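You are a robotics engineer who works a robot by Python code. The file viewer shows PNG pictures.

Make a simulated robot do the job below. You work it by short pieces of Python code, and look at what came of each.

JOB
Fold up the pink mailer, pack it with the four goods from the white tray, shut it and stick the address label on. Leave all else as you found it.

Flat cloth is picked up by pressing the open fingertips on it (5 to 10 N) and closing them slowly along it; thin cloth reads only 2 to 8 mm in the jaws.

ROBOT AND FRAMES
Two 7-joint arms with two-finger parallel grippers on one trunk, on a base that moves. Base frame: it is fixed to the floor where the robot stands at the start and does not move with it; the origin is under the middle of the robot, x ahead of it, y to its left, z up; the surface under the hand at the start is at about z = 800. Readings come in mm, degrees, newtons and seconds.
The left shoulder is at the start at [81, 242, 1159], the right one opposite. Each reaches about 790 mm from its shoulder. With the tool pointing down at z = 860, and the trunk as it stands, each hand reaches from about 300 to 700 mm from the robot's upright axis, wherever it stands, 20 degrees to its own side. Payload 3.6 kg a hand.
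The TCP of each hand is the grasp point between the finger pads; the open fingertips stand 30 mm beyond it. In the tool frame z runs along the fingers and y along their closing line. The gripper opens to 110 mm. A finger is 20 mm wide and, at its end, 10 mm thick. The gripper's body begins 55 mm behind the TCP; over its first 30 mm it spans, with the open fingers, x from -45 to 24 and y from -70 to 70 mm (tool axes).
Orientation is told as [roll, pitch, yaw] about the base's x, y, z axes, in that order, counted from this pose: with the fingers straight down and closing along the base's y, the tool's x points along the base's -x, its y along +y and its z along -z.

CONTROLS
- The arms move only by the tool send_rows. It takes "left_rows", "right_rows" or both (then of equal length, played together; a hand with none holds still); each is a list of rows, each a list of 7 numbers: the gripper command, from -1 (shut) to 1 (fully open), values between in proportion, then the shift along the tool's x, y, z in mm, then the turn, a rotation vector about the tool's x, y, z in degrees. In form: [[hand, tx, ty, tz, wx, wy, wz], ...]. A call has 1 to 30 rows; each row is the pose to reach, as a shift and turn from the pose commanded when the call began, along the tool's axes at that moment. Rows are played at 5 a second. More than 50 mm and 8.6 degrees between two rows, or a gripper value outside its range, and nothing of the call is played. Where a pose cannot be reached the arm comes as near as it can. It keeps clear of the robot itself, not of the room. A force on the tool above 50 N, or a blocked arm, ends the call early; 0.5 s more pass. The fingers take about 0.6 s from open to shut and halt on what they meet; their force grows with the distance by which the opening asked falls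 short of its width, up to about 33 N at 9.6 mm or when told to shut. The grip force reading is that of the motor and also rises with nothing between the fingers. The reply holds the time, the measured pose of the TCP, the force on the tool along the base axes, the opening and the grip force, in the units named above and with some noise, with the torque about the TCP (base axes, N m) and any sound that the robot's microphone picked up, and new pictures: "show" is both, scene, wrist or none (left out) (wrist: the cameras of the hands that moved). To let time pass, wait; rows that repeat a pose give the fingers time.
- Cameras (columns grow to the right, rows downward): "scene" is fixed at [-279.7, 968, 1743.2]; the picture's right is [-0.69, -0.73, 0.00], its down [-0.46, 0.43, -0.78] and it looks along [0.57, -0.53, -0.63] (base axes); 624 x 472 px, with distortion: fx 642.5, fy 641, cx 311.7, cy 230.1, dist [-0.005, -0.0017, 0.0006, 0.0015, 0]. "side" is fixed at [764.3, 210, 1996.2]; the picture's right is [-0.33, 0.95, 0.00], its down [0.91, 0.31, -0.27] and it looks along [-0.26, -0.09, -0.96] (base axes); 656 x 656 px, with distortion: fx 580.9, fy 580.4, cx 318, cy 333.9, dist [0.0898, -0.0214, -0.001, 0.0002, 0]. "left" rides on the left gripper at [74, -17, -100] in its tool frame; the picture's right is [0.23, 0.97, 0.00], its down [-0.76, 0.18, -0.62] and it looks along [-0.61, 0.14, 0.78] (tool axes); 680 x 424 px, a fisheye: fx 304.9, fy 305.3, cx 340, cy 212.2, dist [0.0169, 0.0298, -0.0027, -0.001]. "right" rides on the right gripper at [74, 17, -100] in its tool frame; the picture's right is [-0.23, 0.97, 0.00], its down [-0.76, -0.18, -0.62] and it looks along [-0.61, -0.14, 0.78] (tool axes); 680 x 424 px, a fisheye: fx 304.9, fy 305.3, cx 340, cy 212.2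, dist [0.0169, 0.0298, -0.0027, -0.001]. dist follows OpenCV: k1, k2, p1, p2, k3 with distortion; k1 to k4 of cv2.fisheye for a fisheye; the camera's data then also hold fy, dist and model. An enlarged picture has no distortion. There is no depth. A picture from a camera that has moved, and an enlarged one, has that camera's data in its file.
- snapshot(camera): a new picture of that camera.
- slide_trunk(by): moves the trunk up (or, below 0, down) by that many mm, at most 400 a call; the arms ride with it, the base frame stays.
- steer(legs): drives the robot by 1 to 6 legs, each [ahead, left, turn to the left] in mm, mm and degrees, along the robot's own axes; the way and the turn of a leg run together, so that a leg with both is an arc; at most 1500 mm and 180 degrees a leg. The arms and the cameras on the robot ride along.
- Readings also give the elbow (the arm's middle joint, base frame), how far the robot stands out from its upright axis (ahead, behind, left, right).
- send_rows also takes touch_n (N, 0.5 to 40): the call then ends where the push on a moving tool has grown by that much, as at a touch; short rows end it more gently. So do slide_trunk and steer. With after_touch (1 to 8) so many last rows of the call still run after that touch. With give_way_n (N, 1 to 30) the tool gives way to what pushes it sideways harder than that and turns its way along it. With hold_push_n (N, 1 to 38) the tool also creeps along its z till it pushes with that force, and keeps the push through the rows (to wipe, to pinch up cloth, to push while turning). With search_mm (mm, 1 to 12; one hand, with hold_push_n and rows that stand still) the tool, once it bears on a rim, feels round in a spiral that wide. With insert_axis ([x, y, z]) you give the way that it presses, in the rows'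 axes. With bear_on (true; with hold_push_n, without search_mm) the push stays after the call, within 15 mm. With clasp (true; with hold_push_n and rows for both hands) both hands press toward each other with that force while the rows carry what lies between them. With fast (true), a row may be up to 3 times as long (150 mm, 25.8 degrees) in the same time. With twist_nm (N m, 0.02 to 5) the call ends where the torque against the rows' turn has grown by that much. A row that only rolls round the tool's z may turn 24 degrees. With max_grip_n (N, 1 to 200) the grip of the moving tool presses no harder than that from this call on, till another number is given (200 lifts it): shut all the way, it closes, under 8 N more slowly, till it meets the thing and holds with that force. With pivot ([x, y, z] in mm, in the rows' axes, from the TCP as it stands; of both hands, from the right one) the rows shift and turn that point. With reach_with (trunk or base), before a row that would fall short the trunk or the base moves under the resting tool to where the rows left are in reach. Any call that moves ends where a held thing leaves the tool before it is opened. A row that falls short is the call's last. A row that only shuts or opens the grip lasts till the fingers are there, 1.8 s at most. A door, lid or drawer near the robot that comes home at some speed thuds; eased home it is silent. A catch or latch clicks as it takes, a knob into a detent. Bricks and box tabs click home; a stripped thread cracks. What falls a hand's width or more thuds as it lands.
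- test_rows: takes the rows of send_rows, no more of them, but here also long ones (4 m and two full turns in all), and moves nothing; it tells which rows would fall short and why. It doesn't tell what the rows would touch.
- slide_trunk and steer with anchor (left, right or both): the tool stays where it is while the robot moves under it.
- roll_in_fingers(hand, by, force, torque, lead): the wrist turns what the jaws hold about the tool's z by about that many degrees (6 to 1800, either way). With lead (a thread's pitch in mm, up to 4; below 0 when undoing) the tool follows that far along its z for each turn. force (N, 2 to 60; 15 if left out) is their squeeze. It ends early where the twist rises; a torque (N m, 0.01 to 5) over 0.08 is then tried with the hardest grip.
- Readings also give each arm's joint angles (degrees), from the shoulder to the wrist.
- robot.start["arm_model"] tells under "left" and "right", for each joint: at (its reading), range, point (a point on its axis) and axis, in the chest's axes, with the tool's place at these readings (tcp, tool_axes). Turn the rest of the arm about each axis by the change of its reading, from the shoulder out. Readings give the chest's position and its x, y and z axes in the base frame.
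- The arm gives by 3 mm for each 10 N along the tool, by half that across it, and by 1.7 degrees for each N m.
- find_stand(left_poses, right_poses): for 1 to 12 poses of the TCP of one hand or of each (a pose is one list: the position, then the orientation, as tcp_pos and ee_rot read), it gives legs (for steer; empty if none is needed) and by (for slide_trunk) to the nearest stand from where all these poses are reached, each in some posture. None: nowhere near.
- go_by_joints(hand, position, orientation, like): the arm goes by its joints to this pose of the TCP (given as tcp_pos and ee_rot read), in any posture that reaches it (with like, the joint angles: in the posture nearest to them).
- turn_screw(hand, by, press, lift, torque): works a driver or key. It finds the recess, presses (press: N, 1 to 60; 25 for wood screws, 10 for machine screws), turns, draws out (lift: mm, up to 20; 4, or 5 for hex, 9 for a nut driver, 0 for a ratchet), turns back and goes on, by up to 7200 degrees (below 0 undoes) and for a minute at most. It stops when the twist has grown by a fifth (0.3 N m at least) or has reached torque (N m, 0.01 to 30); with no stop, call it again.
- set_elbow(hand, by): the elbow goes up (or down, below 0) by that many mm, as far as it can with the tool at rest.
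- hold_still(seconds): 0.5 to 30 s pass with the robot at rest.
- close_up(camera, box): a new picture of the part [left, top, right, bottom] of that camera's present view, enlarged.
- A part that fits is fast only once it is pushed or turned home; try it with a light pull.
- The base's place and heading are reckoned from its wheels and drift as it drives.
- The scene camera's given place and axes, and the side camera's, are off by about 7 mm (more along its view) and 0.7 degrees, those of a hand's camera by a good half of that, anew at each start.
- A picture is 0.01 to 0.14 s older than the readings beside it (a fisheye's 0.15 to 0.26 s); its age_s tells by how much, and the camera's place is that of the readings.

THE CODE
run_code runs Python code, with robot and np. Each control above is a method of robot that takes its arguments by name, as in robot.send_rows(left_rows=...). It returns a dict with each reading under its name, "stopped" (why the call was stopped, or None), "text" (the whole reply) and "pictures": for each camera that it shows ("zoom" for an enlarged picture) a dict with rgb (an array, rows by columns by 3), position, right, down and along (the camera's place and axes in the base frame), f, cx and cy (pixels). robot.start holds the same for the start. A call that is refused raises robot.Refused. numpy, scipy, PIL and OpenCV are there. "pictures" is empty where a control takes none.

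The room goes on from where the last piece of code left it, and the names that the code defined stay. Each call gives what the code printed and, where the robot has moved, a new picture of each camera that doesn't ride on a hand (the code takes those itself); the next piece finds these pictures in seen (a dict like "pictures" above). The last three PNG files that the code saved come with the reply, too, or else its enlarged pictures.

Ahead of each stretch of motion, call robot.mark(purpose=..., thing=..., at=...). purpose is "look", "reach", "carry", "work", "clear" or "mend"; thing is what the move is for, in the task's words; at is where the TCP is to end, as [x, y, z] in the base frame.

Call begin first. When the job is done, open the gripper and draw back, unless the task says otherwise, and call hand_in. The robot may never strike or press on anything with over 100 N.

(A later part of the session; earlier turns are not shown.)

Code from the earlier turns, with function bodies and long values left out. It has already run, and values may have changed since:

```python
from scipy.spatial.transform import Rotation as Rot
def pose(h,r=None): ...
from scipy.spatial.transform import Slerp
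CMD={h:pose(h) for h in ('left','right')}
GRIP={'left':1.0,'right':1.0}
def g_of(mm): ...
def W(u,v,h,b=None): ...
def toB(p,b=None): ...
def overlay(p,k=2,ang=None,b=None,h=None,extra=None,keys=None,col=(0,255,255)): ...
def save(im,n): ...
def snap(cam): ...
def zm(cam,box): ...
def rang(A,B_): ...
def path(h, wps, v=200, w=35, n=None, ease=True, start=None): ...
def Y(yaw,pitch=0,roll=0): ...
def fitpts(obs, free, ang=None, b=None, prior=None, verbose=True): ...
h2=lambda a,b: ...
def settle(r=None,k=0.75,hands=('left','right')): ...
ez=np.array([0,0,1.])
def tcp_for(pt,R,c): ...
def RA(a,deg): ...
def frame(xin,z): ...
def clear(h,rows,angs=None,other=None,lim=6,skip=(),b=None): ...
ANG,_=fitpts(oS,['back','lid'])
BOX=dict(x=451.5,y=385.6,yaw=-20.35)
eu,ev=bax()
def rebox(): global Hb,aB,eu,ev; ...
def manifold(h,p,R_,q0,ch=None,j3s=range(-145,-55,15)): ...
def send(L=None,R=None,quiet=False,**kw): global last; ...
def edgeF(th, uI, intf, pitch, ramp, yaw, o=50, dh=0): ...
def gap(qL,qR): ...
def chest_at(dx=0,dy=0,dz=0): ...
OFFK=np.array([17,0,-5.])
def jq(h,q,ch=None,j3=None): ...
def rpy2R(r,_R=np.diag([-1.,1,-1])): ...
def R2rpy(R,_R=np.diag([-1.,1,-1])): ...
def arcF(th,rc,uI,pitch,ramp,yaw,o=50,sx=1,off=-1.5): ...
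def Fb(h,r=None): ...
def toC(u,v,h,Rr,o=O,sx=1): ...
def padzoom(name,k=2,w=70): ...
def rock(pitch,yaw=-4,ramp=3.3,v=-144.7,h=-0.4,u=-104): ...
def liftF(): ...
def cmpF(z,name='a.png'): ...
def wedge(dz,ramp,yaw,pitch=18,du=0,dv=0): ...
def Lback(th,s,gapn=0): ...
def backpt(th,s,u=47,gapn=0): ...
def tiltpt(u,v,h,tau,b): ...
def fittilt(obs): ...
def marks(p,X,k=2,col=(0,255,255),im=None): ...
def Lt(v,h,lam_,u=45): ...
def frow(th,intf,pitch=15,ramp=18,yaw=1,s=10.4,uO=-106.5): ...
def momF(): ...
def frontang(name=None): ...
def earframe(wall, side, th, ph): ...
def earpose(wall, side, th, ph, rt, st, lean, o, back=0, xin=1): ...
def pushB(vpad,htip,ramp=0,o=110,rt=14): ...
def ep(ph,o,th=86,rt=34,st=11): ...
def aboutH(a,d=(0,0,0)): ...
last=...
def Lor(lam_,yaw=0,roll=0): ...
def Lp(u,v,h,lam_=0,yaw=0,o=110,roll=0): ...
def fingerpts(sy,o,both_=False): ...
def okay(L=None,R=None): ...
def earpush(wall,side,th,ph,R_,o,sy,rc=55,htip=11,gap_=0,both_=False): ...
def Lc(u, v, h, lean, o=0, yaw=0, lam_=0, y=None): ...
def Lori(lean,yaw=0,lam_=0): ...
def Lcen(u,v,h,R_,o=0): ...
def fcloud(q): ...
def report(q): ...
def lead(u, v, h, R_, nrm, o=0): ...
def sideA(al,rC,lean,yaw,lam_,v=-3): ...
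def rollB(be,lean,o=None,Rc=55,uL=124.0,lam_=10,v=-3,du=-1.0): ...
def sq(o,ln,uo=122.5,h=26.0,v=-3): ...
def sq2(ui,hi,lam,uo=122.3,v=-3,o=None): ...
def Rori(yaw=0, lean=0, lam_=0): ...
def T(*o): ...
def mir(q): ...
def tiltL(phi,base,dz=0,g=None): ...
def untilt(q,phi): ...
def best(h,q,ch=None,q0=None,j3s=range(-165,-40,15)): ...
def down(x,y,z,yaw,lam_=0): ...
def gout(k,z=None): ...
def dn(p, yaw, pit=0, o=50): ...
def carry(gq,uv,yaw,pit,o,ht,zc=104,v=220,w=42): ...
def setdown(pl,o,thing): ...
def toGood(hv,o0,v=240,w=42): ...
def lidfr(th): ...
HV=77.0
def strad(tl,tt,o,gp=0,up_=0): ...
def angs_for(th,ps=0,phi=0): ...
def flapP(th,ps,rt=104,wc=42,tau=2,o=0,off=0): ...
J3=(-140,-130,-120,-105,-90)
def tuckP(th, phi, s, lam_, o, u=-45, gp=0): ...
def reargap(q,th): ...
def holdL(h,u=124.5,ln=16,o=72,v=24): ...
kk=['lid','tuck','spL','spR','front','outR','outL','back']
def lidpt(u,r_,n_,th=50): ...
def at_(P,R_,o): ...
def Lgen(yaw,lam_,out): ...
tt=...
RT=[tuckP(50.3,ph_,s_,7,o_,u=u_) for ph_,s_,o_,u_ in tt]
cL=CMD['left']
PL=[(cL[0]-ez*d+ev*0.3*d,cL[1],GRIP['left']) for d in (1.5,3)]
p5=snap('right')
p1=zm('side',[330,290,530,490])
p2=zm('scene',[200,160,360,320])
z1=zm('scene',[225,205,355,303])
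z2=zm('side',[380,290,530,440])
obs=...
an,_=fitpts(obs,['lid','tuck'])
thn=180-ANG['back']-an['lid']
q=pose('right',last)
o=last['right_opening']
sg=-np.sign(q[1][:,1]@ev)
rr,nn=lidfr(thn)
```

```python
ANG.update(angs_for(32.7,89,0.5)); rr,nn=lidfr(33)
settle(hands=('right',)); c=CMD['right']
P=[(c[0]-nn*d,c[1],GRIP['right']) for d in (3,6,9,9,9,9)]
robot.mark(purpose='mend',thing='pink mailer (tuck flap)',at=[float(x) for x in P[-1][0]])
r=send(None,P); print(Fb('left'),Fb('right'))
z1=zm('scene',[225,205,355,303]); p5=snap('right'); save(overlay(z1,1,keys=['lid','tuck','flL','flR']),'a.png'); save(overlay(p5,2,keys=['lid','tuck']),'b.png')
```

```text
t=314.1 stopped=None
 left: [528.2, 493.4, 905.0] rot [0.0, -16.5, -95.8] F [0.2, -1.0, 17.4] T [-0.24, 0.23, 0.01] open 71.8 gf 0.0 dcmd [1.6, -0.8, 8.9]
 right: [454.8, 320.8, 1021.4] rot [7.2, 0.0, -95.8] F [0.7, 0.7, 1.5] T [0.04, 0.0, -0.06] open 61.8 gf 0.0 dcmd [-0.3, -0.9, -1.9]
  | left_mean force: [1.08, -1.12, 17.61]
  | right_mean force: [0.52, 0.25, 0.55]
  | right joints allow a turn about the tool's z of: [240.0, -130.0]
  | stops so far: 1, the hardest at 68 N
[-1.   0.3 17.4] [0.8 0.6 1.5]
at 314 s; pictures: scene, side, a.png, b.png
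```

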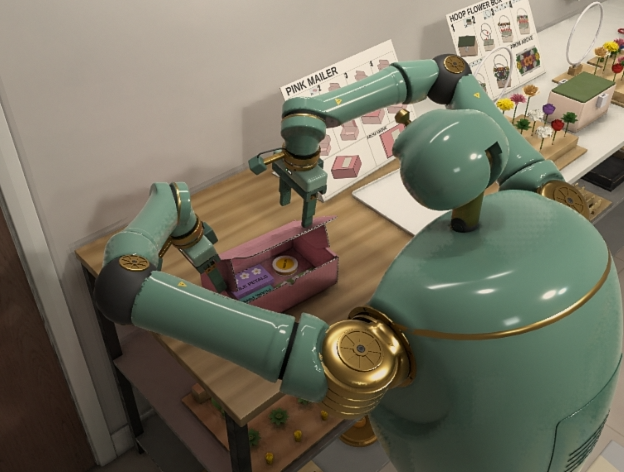

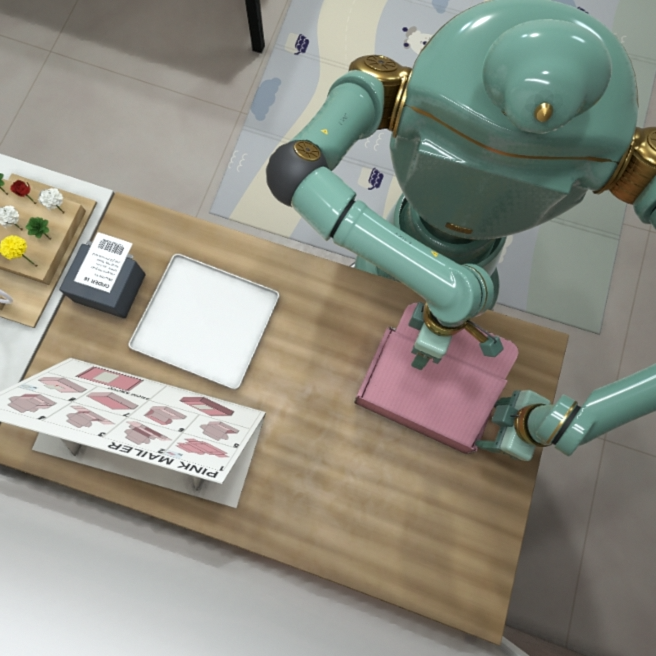

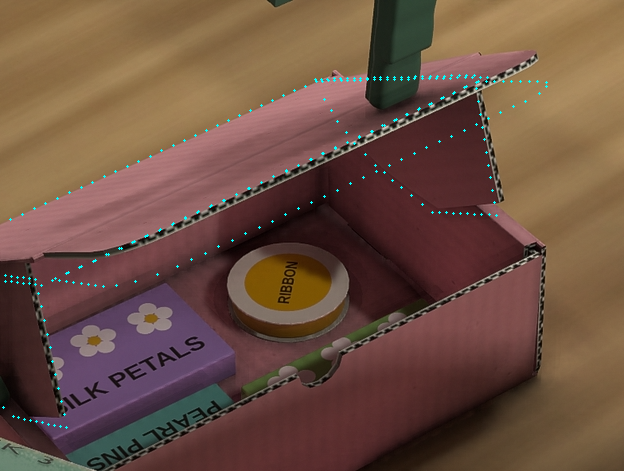

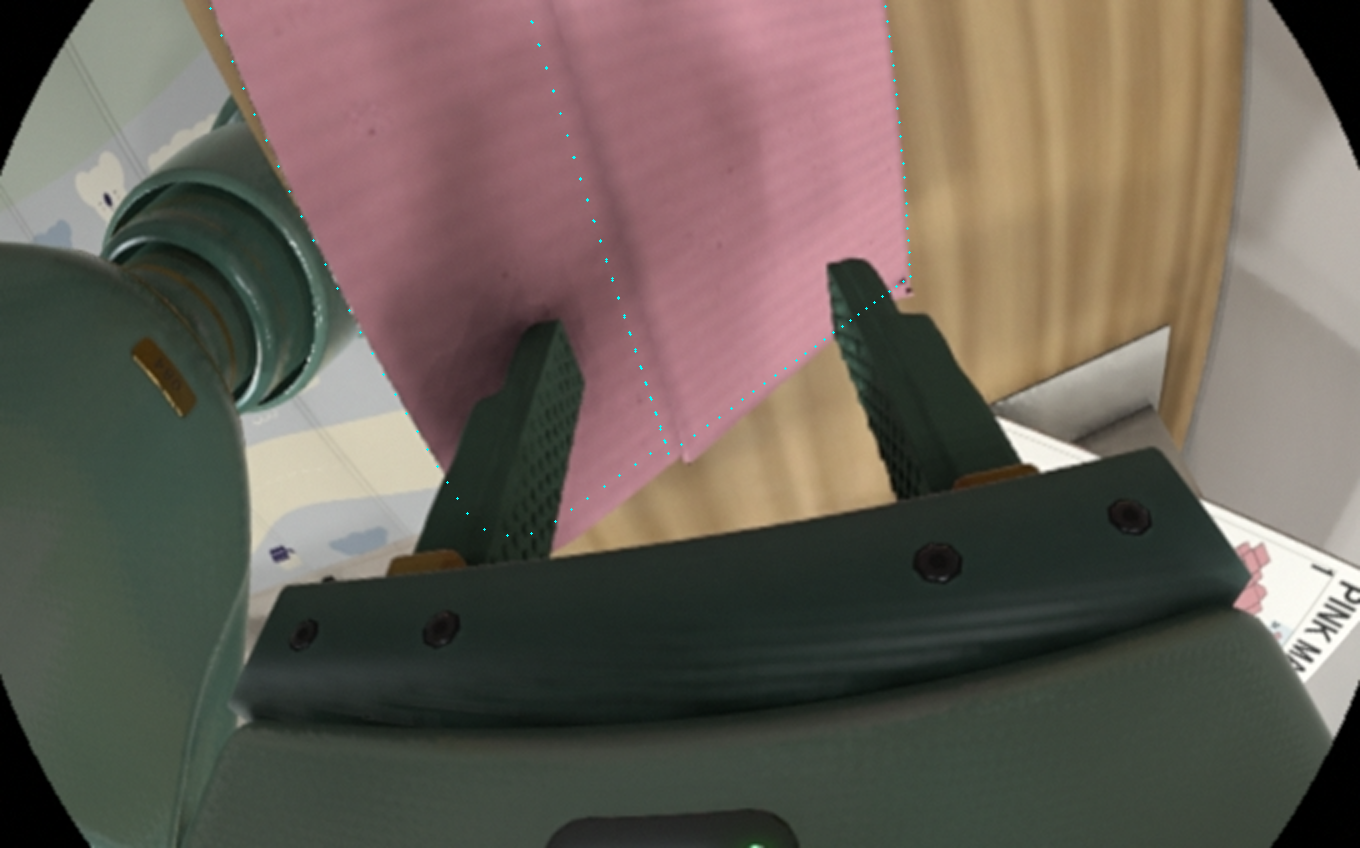

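```python
obs=[(p5,h2(688,462),'lid',(-110,301.5,0)),(z1,(62,413),'flL',(175.5,271)),(z1,(501,201),'flR',(-175.5,271)),(z1,(108,251),'tuck',(83,369.5)),(z1,(45,256),'tuck',(105,301.5))]
an,_=fitpts(obs,['lid','tuck']); thn=180-ANG['back']-an['lid']; print('theta',thn); ANG.update(lid=an['lid'],tuck=0)
def sideT(th,phi,s=42,o=0,ui=-80,sx=1,off=0,be=0):
    rr,nn=lidfr(th); p=np.radians(phi); d=rr*np.cos(p)+nn*np.sin(p); t=-rr*np.sin(p)+nn*np.cos(p); b=np.radians(be)
    R_=frame(sx*d,eu*np.cos(b)-d*np.sin(b)); tip=W(ui,HV,76.5)+rr*150.2+d*s+t*off
    return (tip-30*R_[:,2],R_,g_of(o))
qR=last['right_joint angles']; print(qR)
for sx in (1,-1):
  for be in (0,20):
    for phi in (0,45,88):
        q=sideT(37,phi,sx=sx,be=be); 
        cand=[best('right',q,None,q0_,J3) for q0_ in ([110,60,-110,110,-60,40,-120],[110,60,-110,110,-20,40,60],[110,60,-110,110,0,30,-20])]
        print(sx,be,phi,[(round(c[0]),list(c[1])) for c in cand[:3:2]])
```

```text
{'lid': 55.0, 'tuck': 6.0} res mm [ 1.2  1.   1.3 23.8  0.8]
theta 35.689770936663685
[133.4, 13.4, -102.7, 94.7, -100.2, 98.5, -36.7]
1 0 0 [(2, [np.float64(88.0), np.float64(61.0), np.float64(-90.0), np.float64(121.0), np.float64(-3.0), np.float64(27.0), np.float64(-170.0)]), (2, [np.float64(88.0), np.float64(61.0), np.float64(-90.0), np.float64(121.0), np.float64(-3.0), np.float64(27.0), np.float64(-170.0)])]
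1 0 45 [(23, [np.float64(107.0), np.float64(57.0), np.float64(-120.0), np.float64(121.0), np.float64(-132.0), np.float64(-34.0), np.float64(-55.0)]), (23, [np.float64(95.0), np.float64(59.0), np.float64(-105.0), np.float64(121.0), np.float64(16.0), np.float64(30.0), np.float64(122.0)])]
1 0 88 [(27, [np.float64(103.0), np.float64(54.0), np.float64(-120.0), np.float64(115.0), np.float64(-132.0), np.float64(-38.0), np.float64(-98.0)]), (29, [np.float64(79.0), np.float64(58.0), np.float64(-90.0), np.float64(115.0), np.float64(-3.0), np.float64(32.0), np.float64(92.0)])]
1 20 0 [(8, [np.float64(93.0), np.float64(64.0), np.float64(-90.0), np.float64(136.0), np.float64(-133.0), np.float64(12.0), np.float64(-27.0)]), (8, [np.float64(93.0), np.float64(64.0), np.float64(-90.0), np.float64(136.0), np.float64(-133.0), np.float64(12.0), np.float64(-27.0)])]
1 20 45 [(9, [np.float64(110.0), np.float64(56.0), np.float64(-130.0), np.float64(135.0), np.float64(-68.0), np.float64(-40.0), np.float64(-118.0)]), (9, [np.float64(75.0), np.float64(63.0), np.float64(-90.0), np.float64(135.0), np.float64(-71.0), np.float64(-17.0), np.float64(-135.0)])]
1 20 88 [(26, [np.float64(68.0), np.float64(56.0), np.float64(-90.0), np.float64(118.0), np.float64(-122.0), np.float64(-37.0), np.float64(-121.0)]), (26, [np.float64(92.0), np.float64(52.0), np.float64(-120.0), np.float64(118.0), np.float64(54.0), np.float64(53.0), np.float64(22.0)])]
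-1 0 0 [(23, [np.float64(113.0), np.float64(57.0), np.float64(-120.0), np.float64(121.0), np.float64(30.0), np.float64(33.0), np.float64(-22.0)]), (23, [np.float64(88.0), np.float64(61.0), np.float64(-90.0), np.float64(121.0), np.float64(-3.0), np.float64(27.0), np.float64(10.0)])]
-1 0 45 [(23, [np.float64(82.0), np.float64(60.0), np.float64(-90.0), np.float64(121.0), np.float64(-2.0), np.float64(28.0), np.float64(-41.0)]), (23, [np.float64(82.0), np.float64(60.0), np.float64(-90.0), np.float64(121.0), np.float64(-2.0), np.float64(28.0), np.float64(-41.0)])]
-1 0 88 [(29, [np.float64(79.0), np.float64(58.0), np.float64(-90.0), np.float64(115.0), np.float64(-3.0), np.float64(32.0), np.float64(-88.0)]), (29, [np.float64(79.0), np.float64(58.0), np.float64(-90.0), np.float64(115.0), np.float64(-3.0), np.float64(32.0), np.float64(-88.0)])]
-1 20 0 [(8, [np.float64(129.0), np.float64(57.0), np.float64(-130.0), np.float64(136.0), np.float64(118.0), np.float64(15.0), np.float64(-92.0)]), (8, [np.float64(129.0), np.float64(57.0), np.float64(-130.0), np.float64(136.0), np.float64(118.0), np.float64(15.0), np.float64(-92.0)])]
-1 20 45 [(9, [np.float64(75.0), np.float64(63.0), np.float64(-90.0), np.float64(135.0), np.float64(-71.0), np.float64(-17.0), np.float64(45.0)]), (9, [np.float64(75.0), np.float64(63.0), np.float64(-90.0), np.float64(135.0), np.float64(100.0), np.float64(17.0), np.float64(-143.0)])]
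-1 20 88 [(26, [np.float64(68.0), np.float64(56.0), np.float64(-90.0), np.float64(118.0), np.float64(39.0), np.float64(37.0), np.float64(-140.0)]), (26, [np.float64(68.0), np.float64(56.0), np.float64(-90.0), np.float64(118.0), np.float64(39.0), np.float64(37.0), np.float64(-140.0)])]
at 314 s; pictures: none, as the robot has not moved
```

```python
cL=CMD['left']; tipc=cL[0]+cL[1]@[0,0,30]
def rollL(ln,dz=0):
    R_=RA(ev,-ln)@RA(ez,270)@Y(BOX['yaw']); return (tcp_for(tipc+ez*dz,R_,(0,0,30)),R_,GRIP['left'])
PL=[rollL(13,0.2),rollL(8,0.5),rollL(3.5,0.8),rollL(1.5,0.9)]
pm=pose('left',last); dd=pm[0]-cL[0]
for th_ in (35.7,38,40):
    print(th_); clear('left',[(PL[-1][0]+dd,PL[-1][1],PL[-1][2])],angs_for(th_,89,0),lim=7,skip=('outL','spL','inL','ebL','efL','back'))
c=CMD['right']; g0=sideT(37,0,o=44,ui=-128,sx=-1); Rm=Slerp([0,1],Rot.from_matrix([c[1],g0[1]])); print(rang(c[1],g0[1]))
tip0=c[0]+c[1]@[0,0,30]; tip1=g0[0]+g0[1]@[0,0,30]
w1=at_(tip0+ez*30-eu*14,Rm(0.08).as_matrix(),58); w2=at_(W(-118,-58,232),Rm(0.42).as_matrix(),50); w3=at_(tip1-eu*16+ez*20,Rm(0.8).as_matrix(),46)
PR=path('right',[w1,w2,w3,g0],v=150,w=40)
print(len(PR)); clear('right',PR,angs_for(38,89,0),other=[(PL[-1][0]+dd,PL[-1][1],PL[-1][2])],lim=9)
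q0_=qR
for q in PR[::3]+[PR[-1]]:
    o=manifold('right',q[0]-OFFK,q[1],q0_,None,j3s=(-105,))[0]; q0_=o[0]; print(toB(q[0]).round(0),o[0].round(0),o[1].round(0))
tw=[sideT(37+3*i/11,88*i/11,sx=-1) for i in range(12)]
print(okay(PL,PR+tw))
clear('right',[(q[0],q[1],g_of(3)) for q in tw],[angs_for(37+3*i/11,89,88*i/11) for i in range(12)],lim=7,skip=('tuck',))
```

```text
35.7
0 lid:palm=3 flL:tip-=3
38
0 lid:palm=-2 tuck:palm=5 flL:palm=-2
40
0 lid:palm=-6 tuck:palm=2 flL:palm=-6
147.92235429038251
20
0 tuck:tip-=4
[-49. -33. 232.] [ 135.   13. -105.   90.  -95.   98.  -40.] [ 309.   51. 1245.]
[-82. -31. 254.] [ 134.   21. -105.   86.  -81.  100.  -37.] [ 303.    8. 1236.]
[-119.  -41.  255.] [ 130.   32. -105.   89.  -67.   97.  -28.] [ 292.  -49. 1210.]
[-144.  -51.  252.] [ 126.   43. -105.   94.  -54.   89.  -17.] [ 271.  -98. 1179.]
[-164.  -61.  236.] [ 119.   54. -105.  102.  -40.   77.   -5.] [ 239. -143. 1140.]
[-172.  -69.  216.] [ 111.   63. -105.  110.  -24.   60.    2.] [ 205. -173. 1106.]
[-160.  -76.  195.] [ 101.   68. -105.  120.    0.   40.    1.] [ 183. -185. 1079.]
[-158.  -76.  192.] [ 100.   68. -105.  121.    4.   38.   -1.] [ 182. -186. 1076.]
True
11 flR:fin+=4
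at 314 s; pictures: scene, side
```

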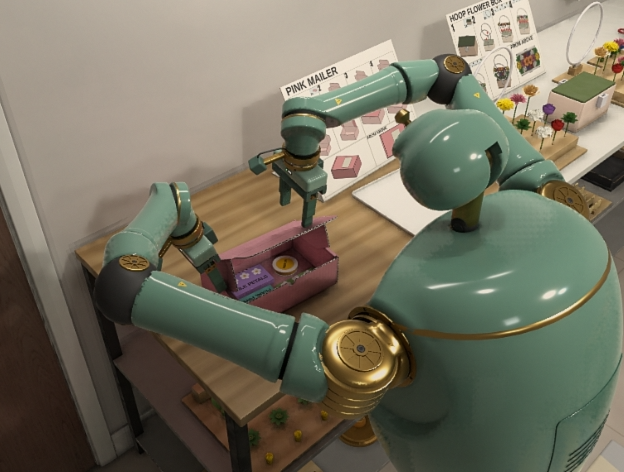

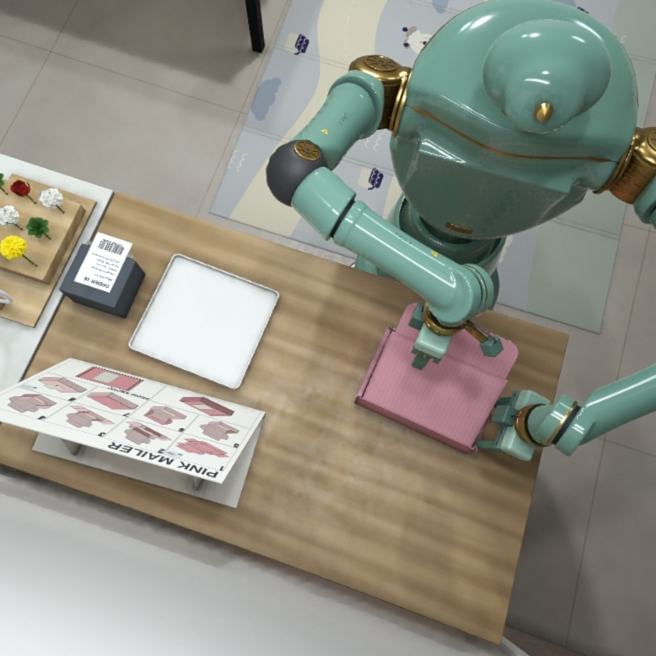

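```python
robot.mark(purpose='mend',thing='pink mailer (keep the lid down)',at=[float(x) for x in pose('left',last)[0]-eu*8])
r=send(PL); print(Fb('left'),Fb('right'))
F=Fb('left')
if F[2]>10 and np.hypot(F[0],F[1])<6:
    g0=sideT(36.7,0,o=44,ui=-128,sx=-1)
    PR=path('right',[w1,w2,w3,g0],v=150,w=40)
    if okay(None,PR):
        robot.mark(purpose='mend',thing='pink mailer (tuck flap)',at=[float(x) for x in g0[0]])
        r=send(None,PR); print(Fb('left'),Fb('right'),r['right_joint angles'])
ANG.update(angs_for(37,89,0))
z1=zm('scene',[190,185,380,328]); p5=snap('right'); p1=zm('side',[300,270,540,510])
save(overlay(z1,1,keys=['lid','tuck','flL','flR']),'a.png'); save(overlay(p5,2,keys=['lid','tuck','flR','outR']),'b.png'); save(overlay(p1,1,keys=kk),'c.png')
```

```text
t=315.5 stopped=None
 left: [528.1, 485.4, 908.8] rot [0.0, -1.7, -95.6] F [0.0, 0.0, 18.3] T [-0.11, 0.19, 0.26] open 71.8 gf 0.0 dcmd [2.3, -1.3, 10.6]
 right: [454.5, 320.5, 1021.0] rot [7.3, 0.0, -95.8] F [1.0, 1.2, -0.3] T [0.03, 0.0, -0.06] open 61.8 gf 0.0 dcmd [-0.6, -1.2, -2.3]
  | left joints allow a turn about the tool's z of: [280.0, -60.0]
  | stops so far: 1, the hardest at 68 N
[ 0.   0.  18.3] [ 1.3  0.9 -0.3]
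t=320.0 stopped=None
 left: [528.1, 485.7, 908.8] rot [0.0, -1.8, -95.8] F [0.9, 0.9, 18.2] T [-0.16, 0.22, 0.16] open 71.8 gf 0.0 dcmd [2.3, -1.0, 10.6]
 right: [399.5, 213.8, 990.0] rot [-89.9, -36.9, 174.0] F [-0.1, -0.5, 0.8] T [0.0, 0.0, 0.0] open 44.0 gf 0.0 dcmd [-0.9, 0.0, -1.4]
  | right joints allow a turn about the tool's z of: [200.0, -220.0]
  | stops so far: 1, the hardest at 68 N
[ 1.   0.8 18.2] [-0.5 -0.   0.8] [78.2, 69.5, -79.0, 123.0, -13.2, 35.9, 14.0]
at 320 s; pictures: scene, side, a.png, b.png, c.png
```

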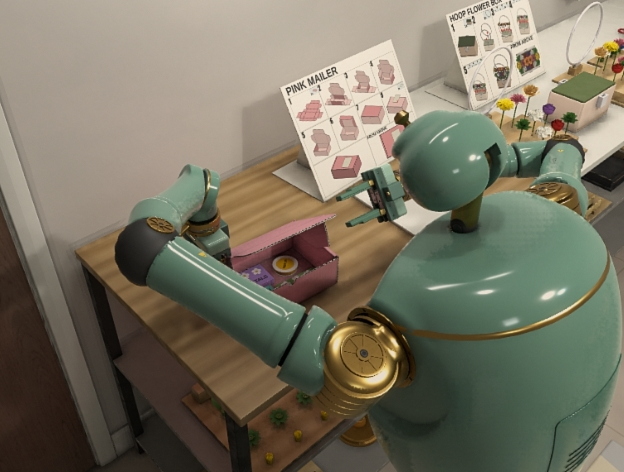

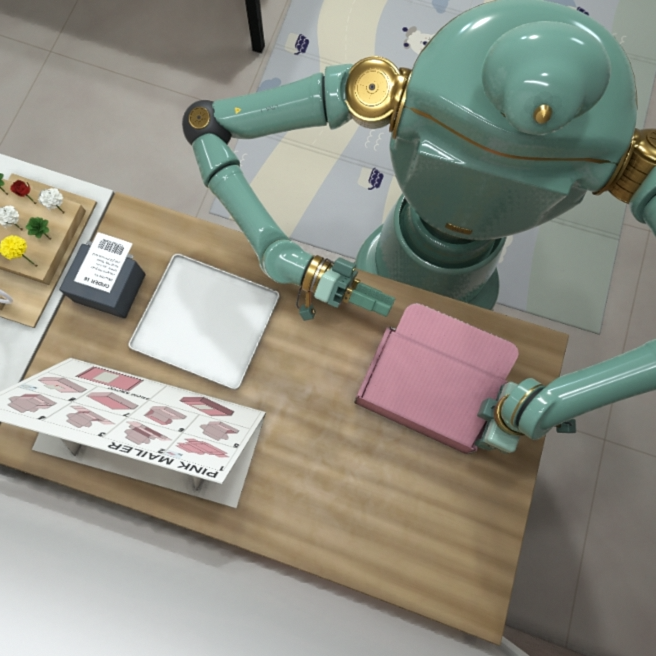

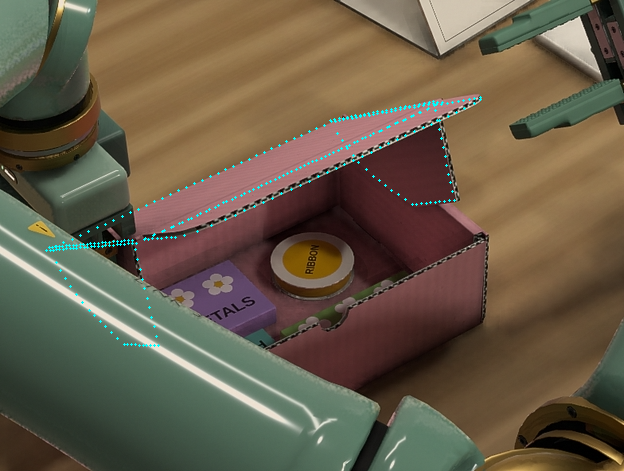

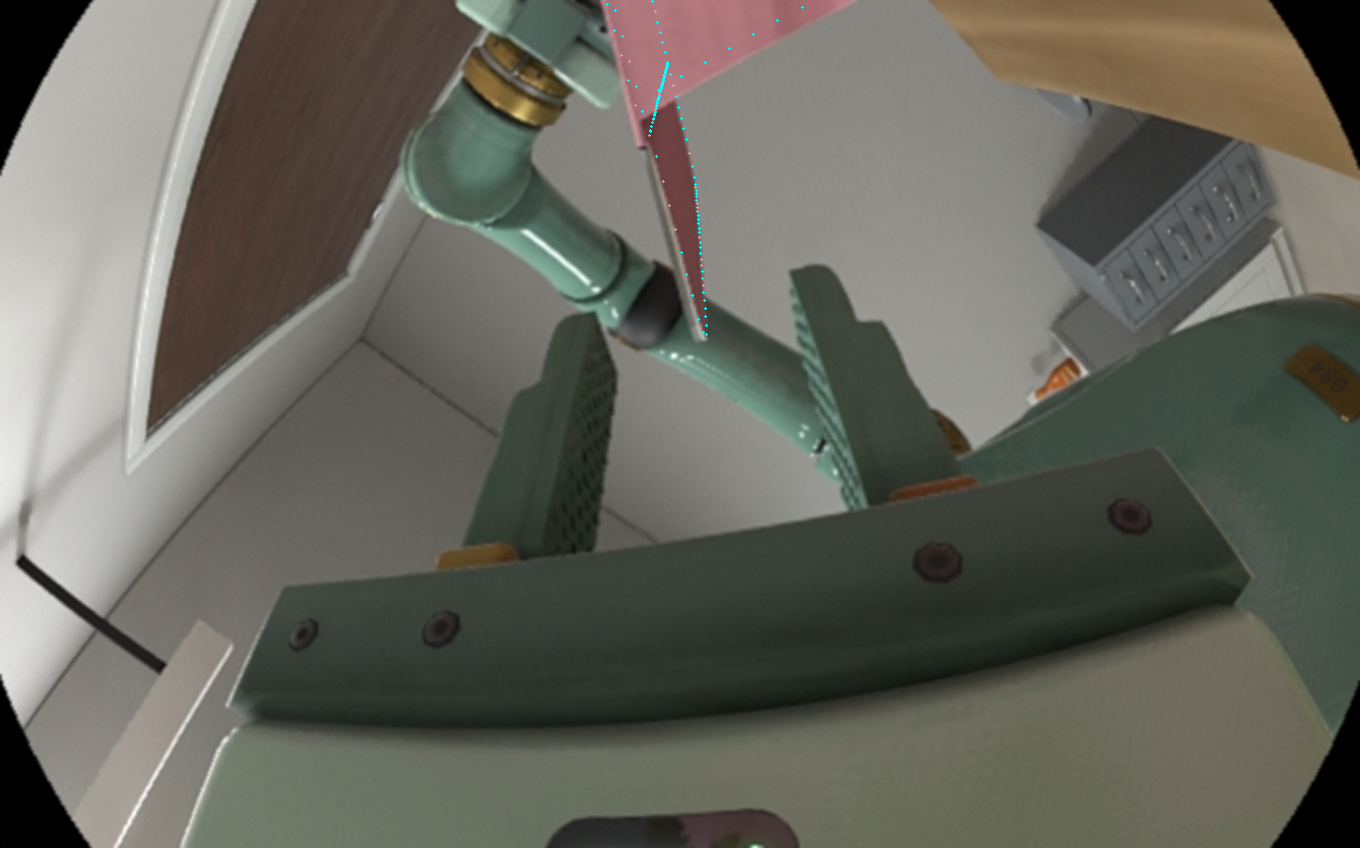

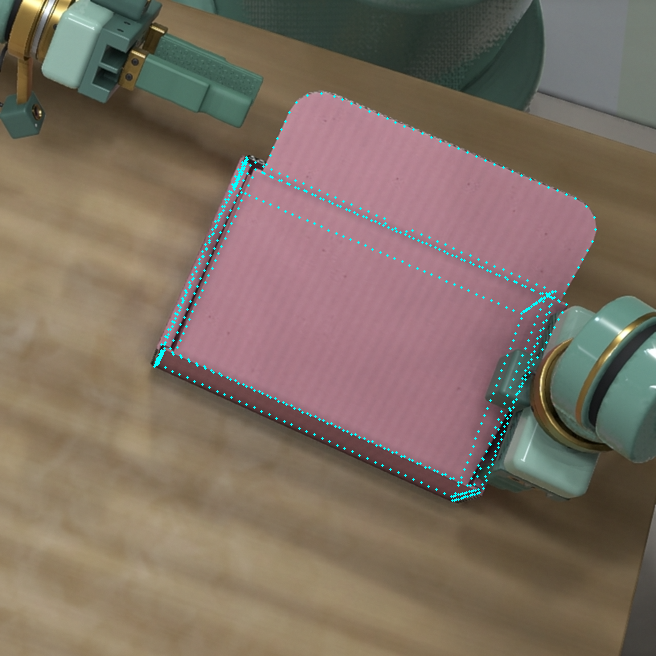

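```python
def sideT(th,phi,s=42,o=0,ui=-80,sx=-1,off=0,be=0):
    rr,nn=lidfr(th); p=np.radians(phi); d=rr*np.cos(p)+nn*np.sin(p); t=-rr*np.sin(p)+nn*np.cos(p); b=np.radians(be)
    R_=frame(sx*d,eu*np.cos(b)-d*np.sin(b)); tip=W(ui,HV,76.5)+rr*151.2+d*s+t*off
    return (tip-30*R_[:,2],R_,g_of(o))
settle(hands=('right',))
Pin=path('right',[sideT(36.8,0,s=41,o=34,ui=-100),sideT(36.8,0,s=41,o=16,ui=-78)],v=70)
tw=[sideT(36.8-1.5*min(1,i/4),87*i/11,s=41,ui=-78) for i in range(12)]
if okay(None,Pin+tw):
    robot.mark(purpose='reach',thing='pink mailer (tuck flap)',at=[float(x) for x in tw[0][0]])
    r=send(None,Pin,quiet=True); r=send(None,[tw[0]]); print(Fb('left'),Fb('right'))
    if 1<r['right_opening']<4:
        robot.mark(purpose='work',thing='pink mailer (tuck flap)',at=[float(x) for x in tw[-1][0]])
        r=send(None,tw[1:]); print(Fb('left'),Fb('right'),r['right_joint angles'])
ANG.update(angs_for(35.3,89,87))
z1=zm('scene',[190,185,380,328]); p5=snap('right'); p1=zm('side',[300,270,540,510])
save(overlay(z1,1,keys=['lid','tuck','flL','flR']),'a.png'); save(overlay(p5,2,keys=['lid','tuck','flR','outR']),'b.png'); save(overlay(p1,1,keys=kk),'c.png')
```

```text
t=321.9 stopped=None
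 left: [528.1, 485.6, 908.8] rot [0.0, -1.7, -95.9] F [-0.1, 1.1, 18.7] T [-0.13, 0.18, 0.14] open 71.8 gf 0.0 dcmd [2.3, -1.1, 10.6]
 right: [403.9, 263.0, 991.5] rot [-89.9, -36.7, 173.9] F [0.0, -0.3, 1.7] T [-0.05, -0.06, -0.07] open 2.1 gf 33.4 dcmd [-1.8, -0.5, -0.1]
  | left_mean force: [0.72, 0.83, 18.01]
  | right_mean force: [0.25, -0.22, 0.66]
  | right joints allow a turn about the tool's z of: [210.0, -230.0]
  | stops so far: 1, the hardest at 68 N
[ 1.1 -0.2 18.7] [-0.3  0.   1.7]
t=324.5 stopped=None
 left: [528.1, 485.6, 908.8] rot [0.0, -1.7, -95.8] F [0.7, 0.1, 18.4] T [-0.13, 0.23, 0.18] open 71.8 gf 0.1 dcmd [2.3, -1.1, 10.6]
 right: [410.0, 262.9, 931.9] rot [-90.1, 51.8, 174.2] F [-1.3, -0.2, 0.7] T [-0.1, 0.15, 0.03] open 2.0 gf 33.1 dcmd [-0.8, -0.1, 0.2]
  | right joints allow a turn about the tool's z of: [310.0, -130.0]
  | stops so far: 1, the hardest at 68 N
[ 0.2  0.7 18.4] [-0.3 -1.3  0.7] [54.3, 54.7, -58.9, 116.7, -39.6, 34.7, -59.7]
at 324 s; pictures: scene, side, a.png, b.png, c.png
```

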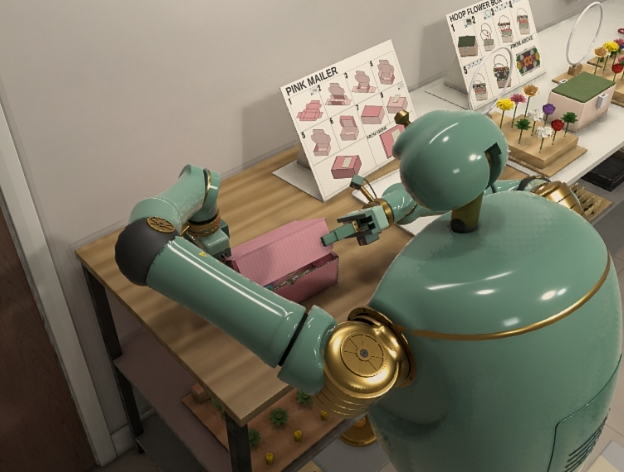

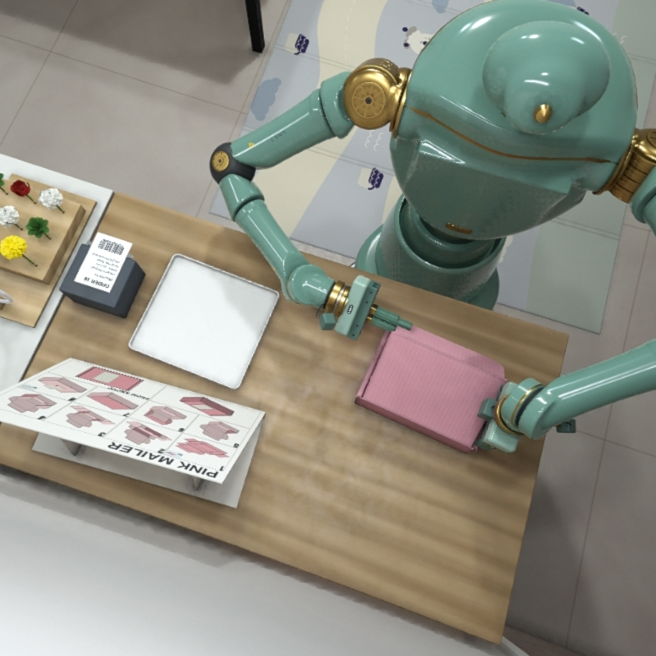

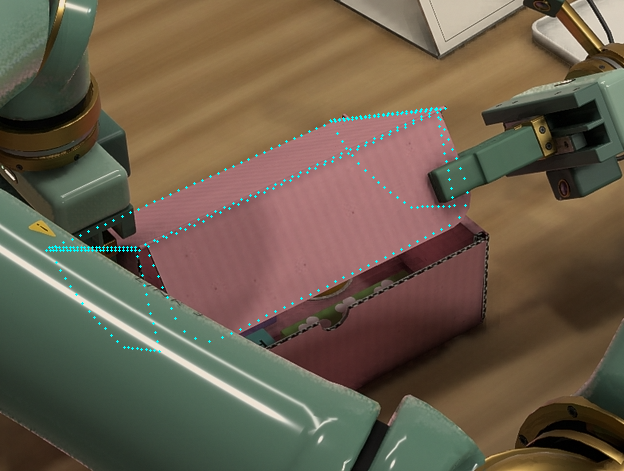

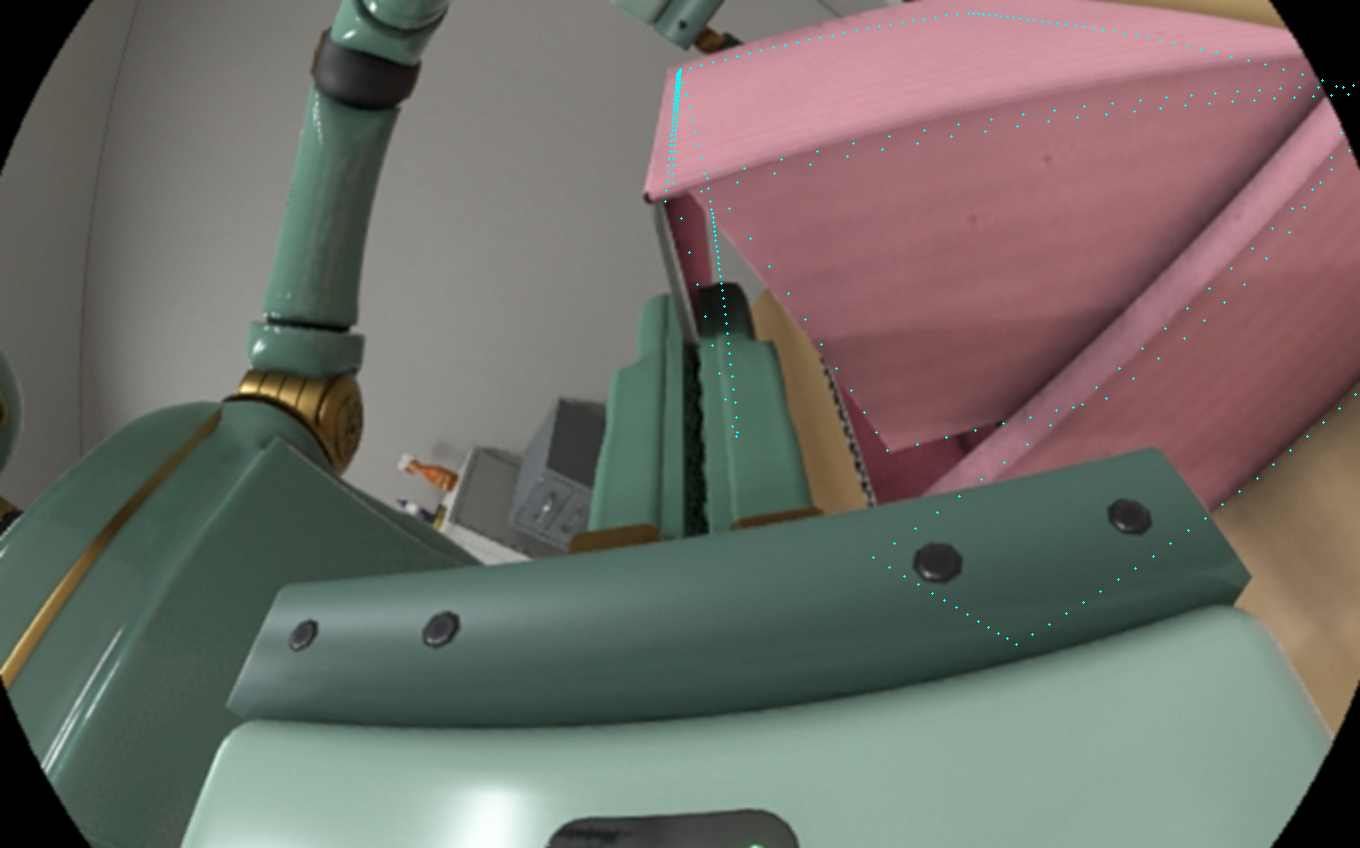

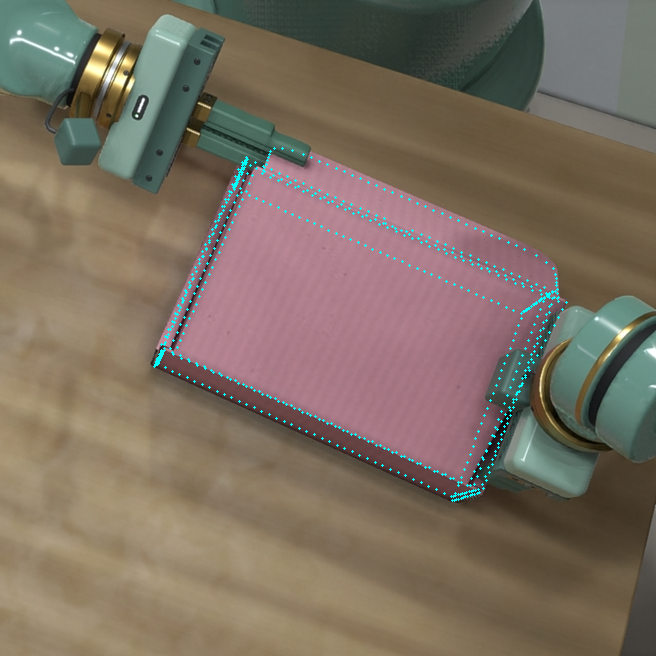

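```python
print(last['right_elbow'])
def sideC(th,phi,s,o,phe,be=-12,ui=-55,gp=0):
    rr,nn=lidfr(th); p=np.radians(phi); d=rr*np.cos(p)+nn*np.sin(p); t=-rr*np.sin(p)+nn*np.cos(p)
    e=np.radians(phe); de=rr*np.cos(e)+nn*np.sin(e); te=-rr*np.sin(e)+nn*np.cos(e); b=np.radians(be)
    R_=frame(-de,eu*np.cos(b)-de*np.sin(b)); sg=-np.sign(R_[:,1]@te)
    P=np.array([(x,sg*y,30.) for x in (-10,10) for y in (o/2,o/2+10)]); k=np.argmax((P@R_.T)@t)
    C=W(ui,HV,76.5)+rr*151.0+d*s-t*(1.5+gp)
    return (tcp_for(C,R_,P[k]),R_,g_of(o)),sg
def rgap(q,sg,th):
    rr,nn=lidfr(th); o=(q[2]+1)*55; P=fingerpts(-sg,o)@q[1].T+q[0]-W(0,HV,76.5); P=P[np.abs(P@eu)<112]
    k=np.argmax(P@nn); return round(-P[k]@nn-1.5,1),round(P[k]@rr),round(P[k]@eu)
def solve_o(th,phi,s,phe,gap_=0,**kw):
    os=np.arange(20,110,0.5); g=[rgap(*sideC(th,phi,s,o,phe,**kw),th)[0] for o in os]; return os[np.argmin(np.abs(np.array(g)-gap_))]
for phi,s,phe in ((42,54,112),(55,54,118),(68,53,123),(80,52,127),(92,50,130),(101,48,132),(107,46,133)):
    o=solve_o(35.3,phi,s,phe,3 if phi<105 else 0); q,sg=sideC(35.3,phi,s,o,phe); print(phi,o,toB(q[0]).round(0),rgap(q,sg,35.3))
for th_ in (30,26,22):
    o=solve_o(th_,107,46,133); q,sg=sideC(th_,107,46,o,133); print(th_,o,toB(q[0]).round(0)); clear('right',[q],angs_for(th_,89,107),lim=8)
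    print([ (oo[0].round(0),oo[1].round(0)) for oo in manifold('right',q[0]-OFFK,q[1],last['right_joint angles'],None,j3s=(-60,-90))])
```

```text
[182.6, -145.8, 947.6]
42 105.5 [-82. -45. 162.] (np.float64(3.0), 94, -55)
55 102.0 [-82. -45. 156.] (np.float64(3.0), 93, -55)
68 97.5 [-82. -42. 150.] (np.float64(3.0), 90, -55)
80 92.0 [-82. -39. 146.] (np.float64(2.9), 88, -55)
92 85.0 [-82. -34. 142.] (np.float64(3.1), 86, -55)
101 77.5 [-82. -31. 141.] (np.float64(3.0), 86, -55)
107 67.5 [-82. -31. 141.] (np.float64(0.1), 90, -55)
30 67.5 [-82. -36. 131.]
0 lid:tip+=0 tuck:tip-=1
[(array([ 63.,  48., -60., 112., -71.,  37., -78.]), array([ 219., -121.,  952.])), (array([  86.,   52.,  -90.,  112.,  -31.,   23., -103.]), array([ 243., -134., 1026.]))]
26 67.5 [-82. -40. 123.]
0 lid:tip+=0 tuck:tip-=1
[(array([ 61.,  48., -60., 113., -71.,  35., -82.]), array([ 214., -122.,  947.])), (array([  85.,   52.,  -90.,  113.,  -30.,   21., -108.]), array([ 240., -135., 1021.]))]
22 67.5 [-82. -43. 114.]
0 front:tip-=6 lid:tip+=0 tuck:tip-=1
[(array([ 59.,  48., -60., 113., -72.,  33., -86.]), array([ 210., -122.,  943.])), (array([  83.,   52.,  -90.,  113.,  -29.,   19., -114.]), array([ 238., -136., 1015.]))]
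at 324 s; pictures: none, as the robot has not moved
```

```python
settle(hands=('right',))
e0=sideT(35.3,87,s=41,o=12,ui=-78,off=-4.5)
e1=sideT(35.3,85,s=41,o=13,ui=-100,off=-5); e2=sideT(35.3,88,s=41,o=16,ui=-119,off=-5)
o=solve_o(37,30,55,128,6); print(o); e3,sg=sideC(37,30,55,o,128,ui=-122)
PR=[e0]+path('right',[e1,e2,(e3[0]-eu*2,e3[1],e3[2])],v=110,w=40,start=e0)
clear('right',PR,angs_for(36,89,87),lim=5,skip=('tuck',))
if okay(None,PR):
    robot.mark(purpose='reach',thing='pink mailer (tuck flap)',at=[float(x) for x in e3[0]])
    r=send(None,[e0],quiet=True); print(r['right_opening'])
    if r['right_opening']>8: r=send(None,PR[1:]); print(Fb('left'),Fb('right'),r['right_joint angles'],r['right_elbow'])
ANG.update(angs_for(37,89,43))
z1=zm('scene',[190,185,380,328]); p5=snap('right'); p1=zm('side',[300,270,540,510])
save(overlay(z1,1,keys=['lid','tuck','flL','flR']),'a.png'); save(overlay(p5,2,keys=['lid','tuck','flR','outR']),'b.png'); save(overlay(p1,1,keys=kk),'c.png')
```

```text
44.5
0 flR:fin+=5
12.3
t=327.6 stopped=None
 left: [528.0, 485.4, 908.8] rot [0.0, -1.7, -95.6] F [0.0, 0.4, 17.6] T [-0.11, 0.16, 0.24] open 71.8 gf 0.0 dcmd [2.2, -1.3, 10.6]
 right: [411.9, 217.4, 992.1] rot [5.1, 77.9, -90.8] F [-0.4, -0.6, 0.3] T [0.01, -0.01, -0.03] open 44.5 gf 0.0 dcmd [-0.2, -1.9, -0.0]
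  | right joints allow a turn about the tool's z of: [310.0, -100.0]
  | stops so far: 1, the hardest at 68 N
[ 0.4 -0.  17.6] [-0.6 -0.3  0.3] [66.4, 64.7, -56.0, 122.8, -56.2, 42.2, -72.4] [173.2, -178.2, 1011.1]
at 328 s; pictures: scene, side, a.png, b.png, c.png
```

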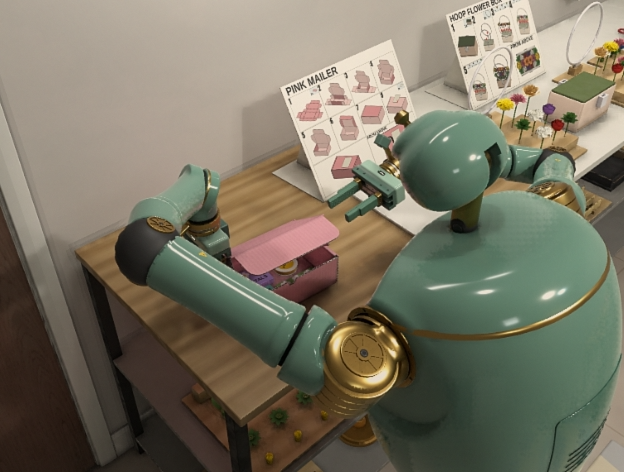

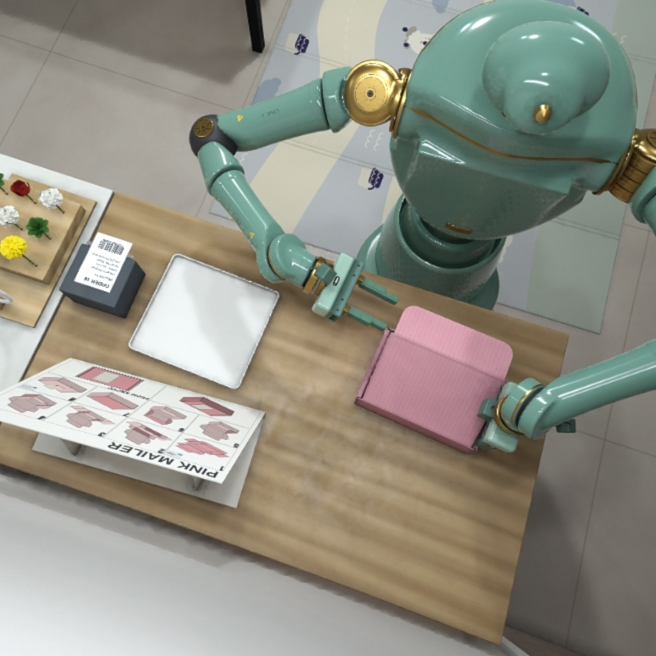

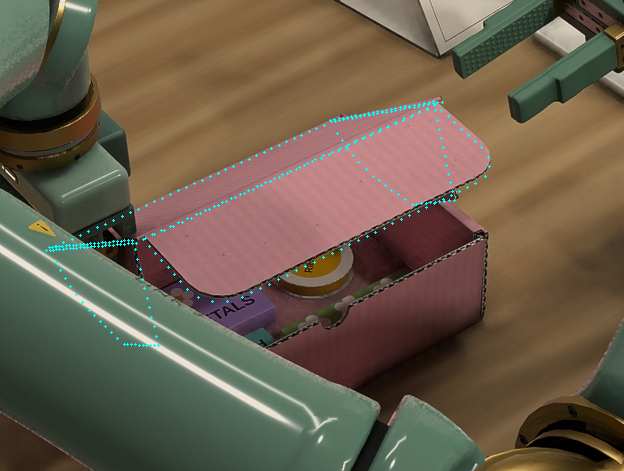

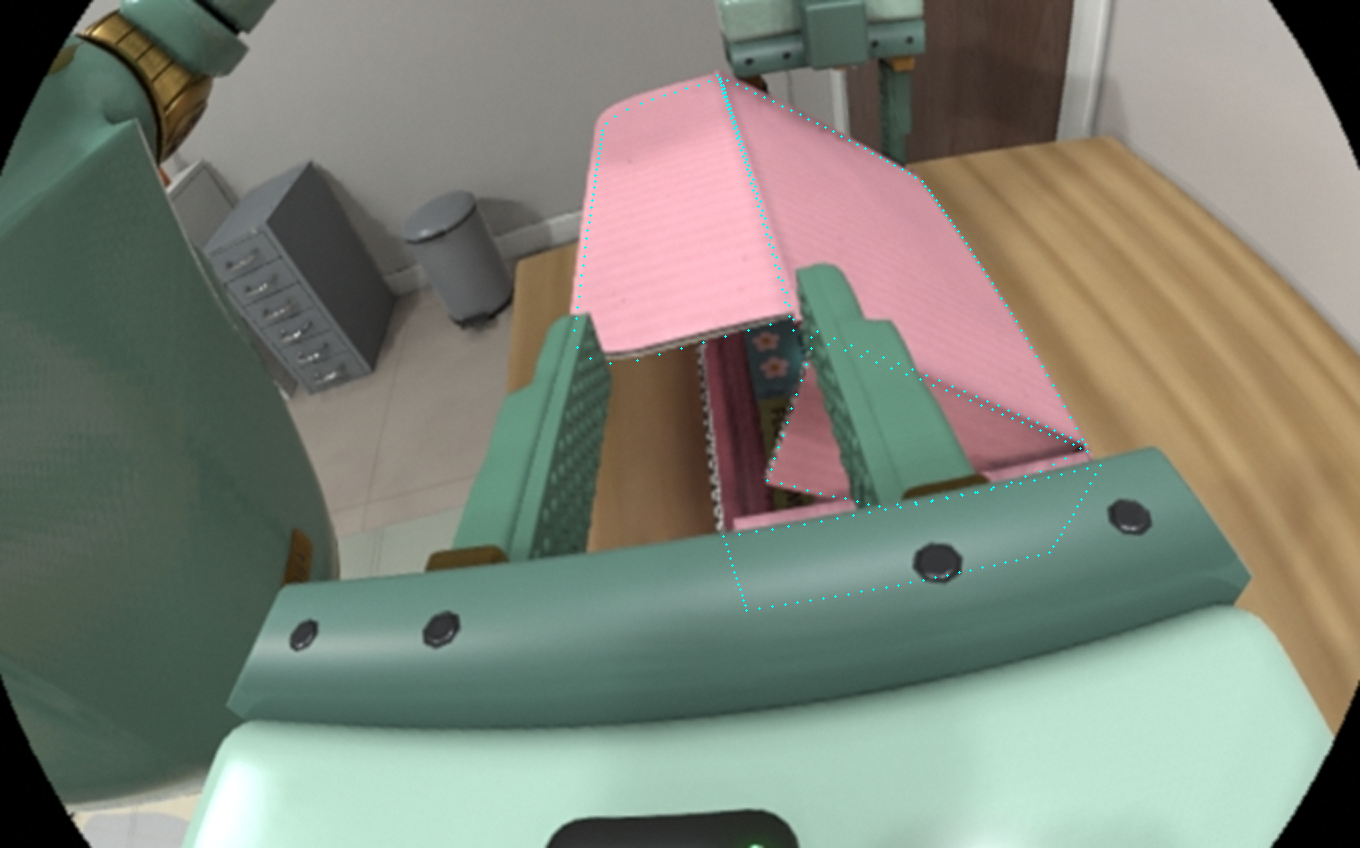

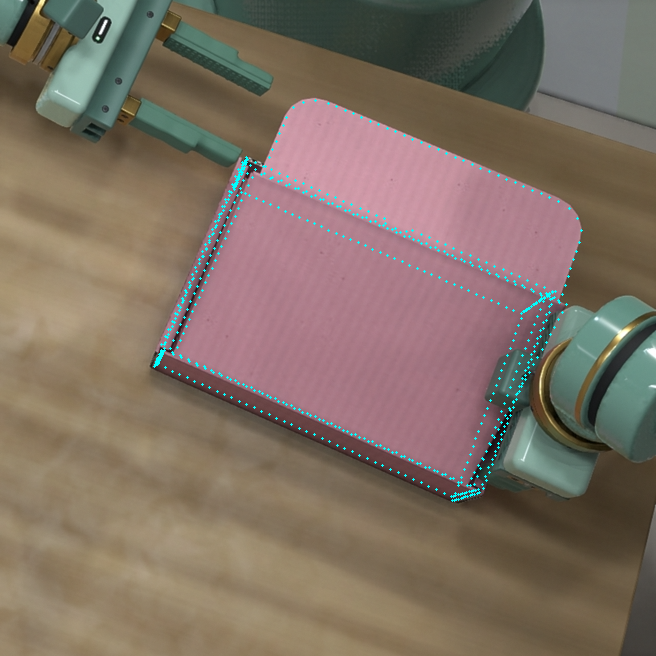

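```python
def solve_o(th,phi,s,phe,gap_=0,**kw):
    os=np.arange(110,20,-0.5)
    for o in os:
        if rgap(*sideC(th,phi,s,o,phe,**kw),th)[0]<=gap_: return o
    return 40
settle(hands=('right',))
tb=[(44,49,131,5),(56,49,133,5),(68,48.5,134,4.5),(79,48,135,4),(89,47.5,135,3),(98,47,135,2),(104,46.5,135,1),(108,46,135,0)]
SW=[]; 
for phi,s,phe,g_ in tb:
    o=solve_o(36.7,phi,s,phe,g_); SW.append(sideC(36.7,phi,s,o,phe)[0])
print([round((q[2]+1)*55,1) for q in SW])
i1=sideC(37,30,57,62,129,ui=-85)[0]; i2=sideC(37,33,57,(SW[0][2]+1)*55-4,130,ui=-57)[0]
Pin=path('right',[i1,i2],v=110,ease=False)
clear('right',Pin,angs_for(37,89,41),lim=4); print('--')
clear('right',SW,[angs_for(36.7,89,t[0]) for t in tb],other=[pose('left',last)+(GRIP['left'],)],lim=1)
if okay(None,Pin+SW):
    robot.mark(purpose='work',thing='pink mailer (tuck flap)',at=[float(x) for x in SW[-1][0]])
    r=send(None,Pin+SW); print(Fb('left'),Fb('right'),r['right_joint angles'],r['right_elbow'])
ANG.update(angs_for(36.7,89,108))
z1=zm('scene',[190,185,380,328]); p5=snap('right'); p1=zm('side',[300,270,540,510])
save(overlay(z1,1,keys=['lid','tuck','front']),'a.png'); save(overlay(p5,2,keys=['lid','tuck','flR','outR','front']),'b.png'); save(overlay(p1,1,keys=kk),'c.png')
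```

```text
[60.0, 67.5, 72.5, 74.0, 73.5, 71.0, 67.5, 64.5]
--
0 tuck:tip-=1
1 tuck:tip-=1
7 lid:tip+=1
t=330.3 stopped=None
 left: [528.0, 485.4, 908.8] rot [0.1, -1.7, -95.6] F [1.1, -1.4, 16.7] T [-0.1, 0.23, 0.22] open 71.8 gf 0.1 dcmd [2.2, -1.3, 10.6]
 right: [452.9, 285.8, 944.3] rot [37.1, 75.8, -59.5] F [-4.3, -1.1, 4.7] T [0.08, -0.01, 0.16] open 65.1 gf 2.7 dcmd [-1.5, 1.5, 0.1]
  | right joints allow a turn about the tool's z of: [340.0, -100.0]
  | stops so far: 1, the hardest at 68 N
[-1.3  1.2 16.7] [-1.5 -4.2  4.7] [67.0, 49.1, -62.6, 113.0, -67.3, 35.9, -74.3] [228.7, -126.0, 966.3]
at 330 s; pictures: scene, side, a.png, b.png, c.png
```

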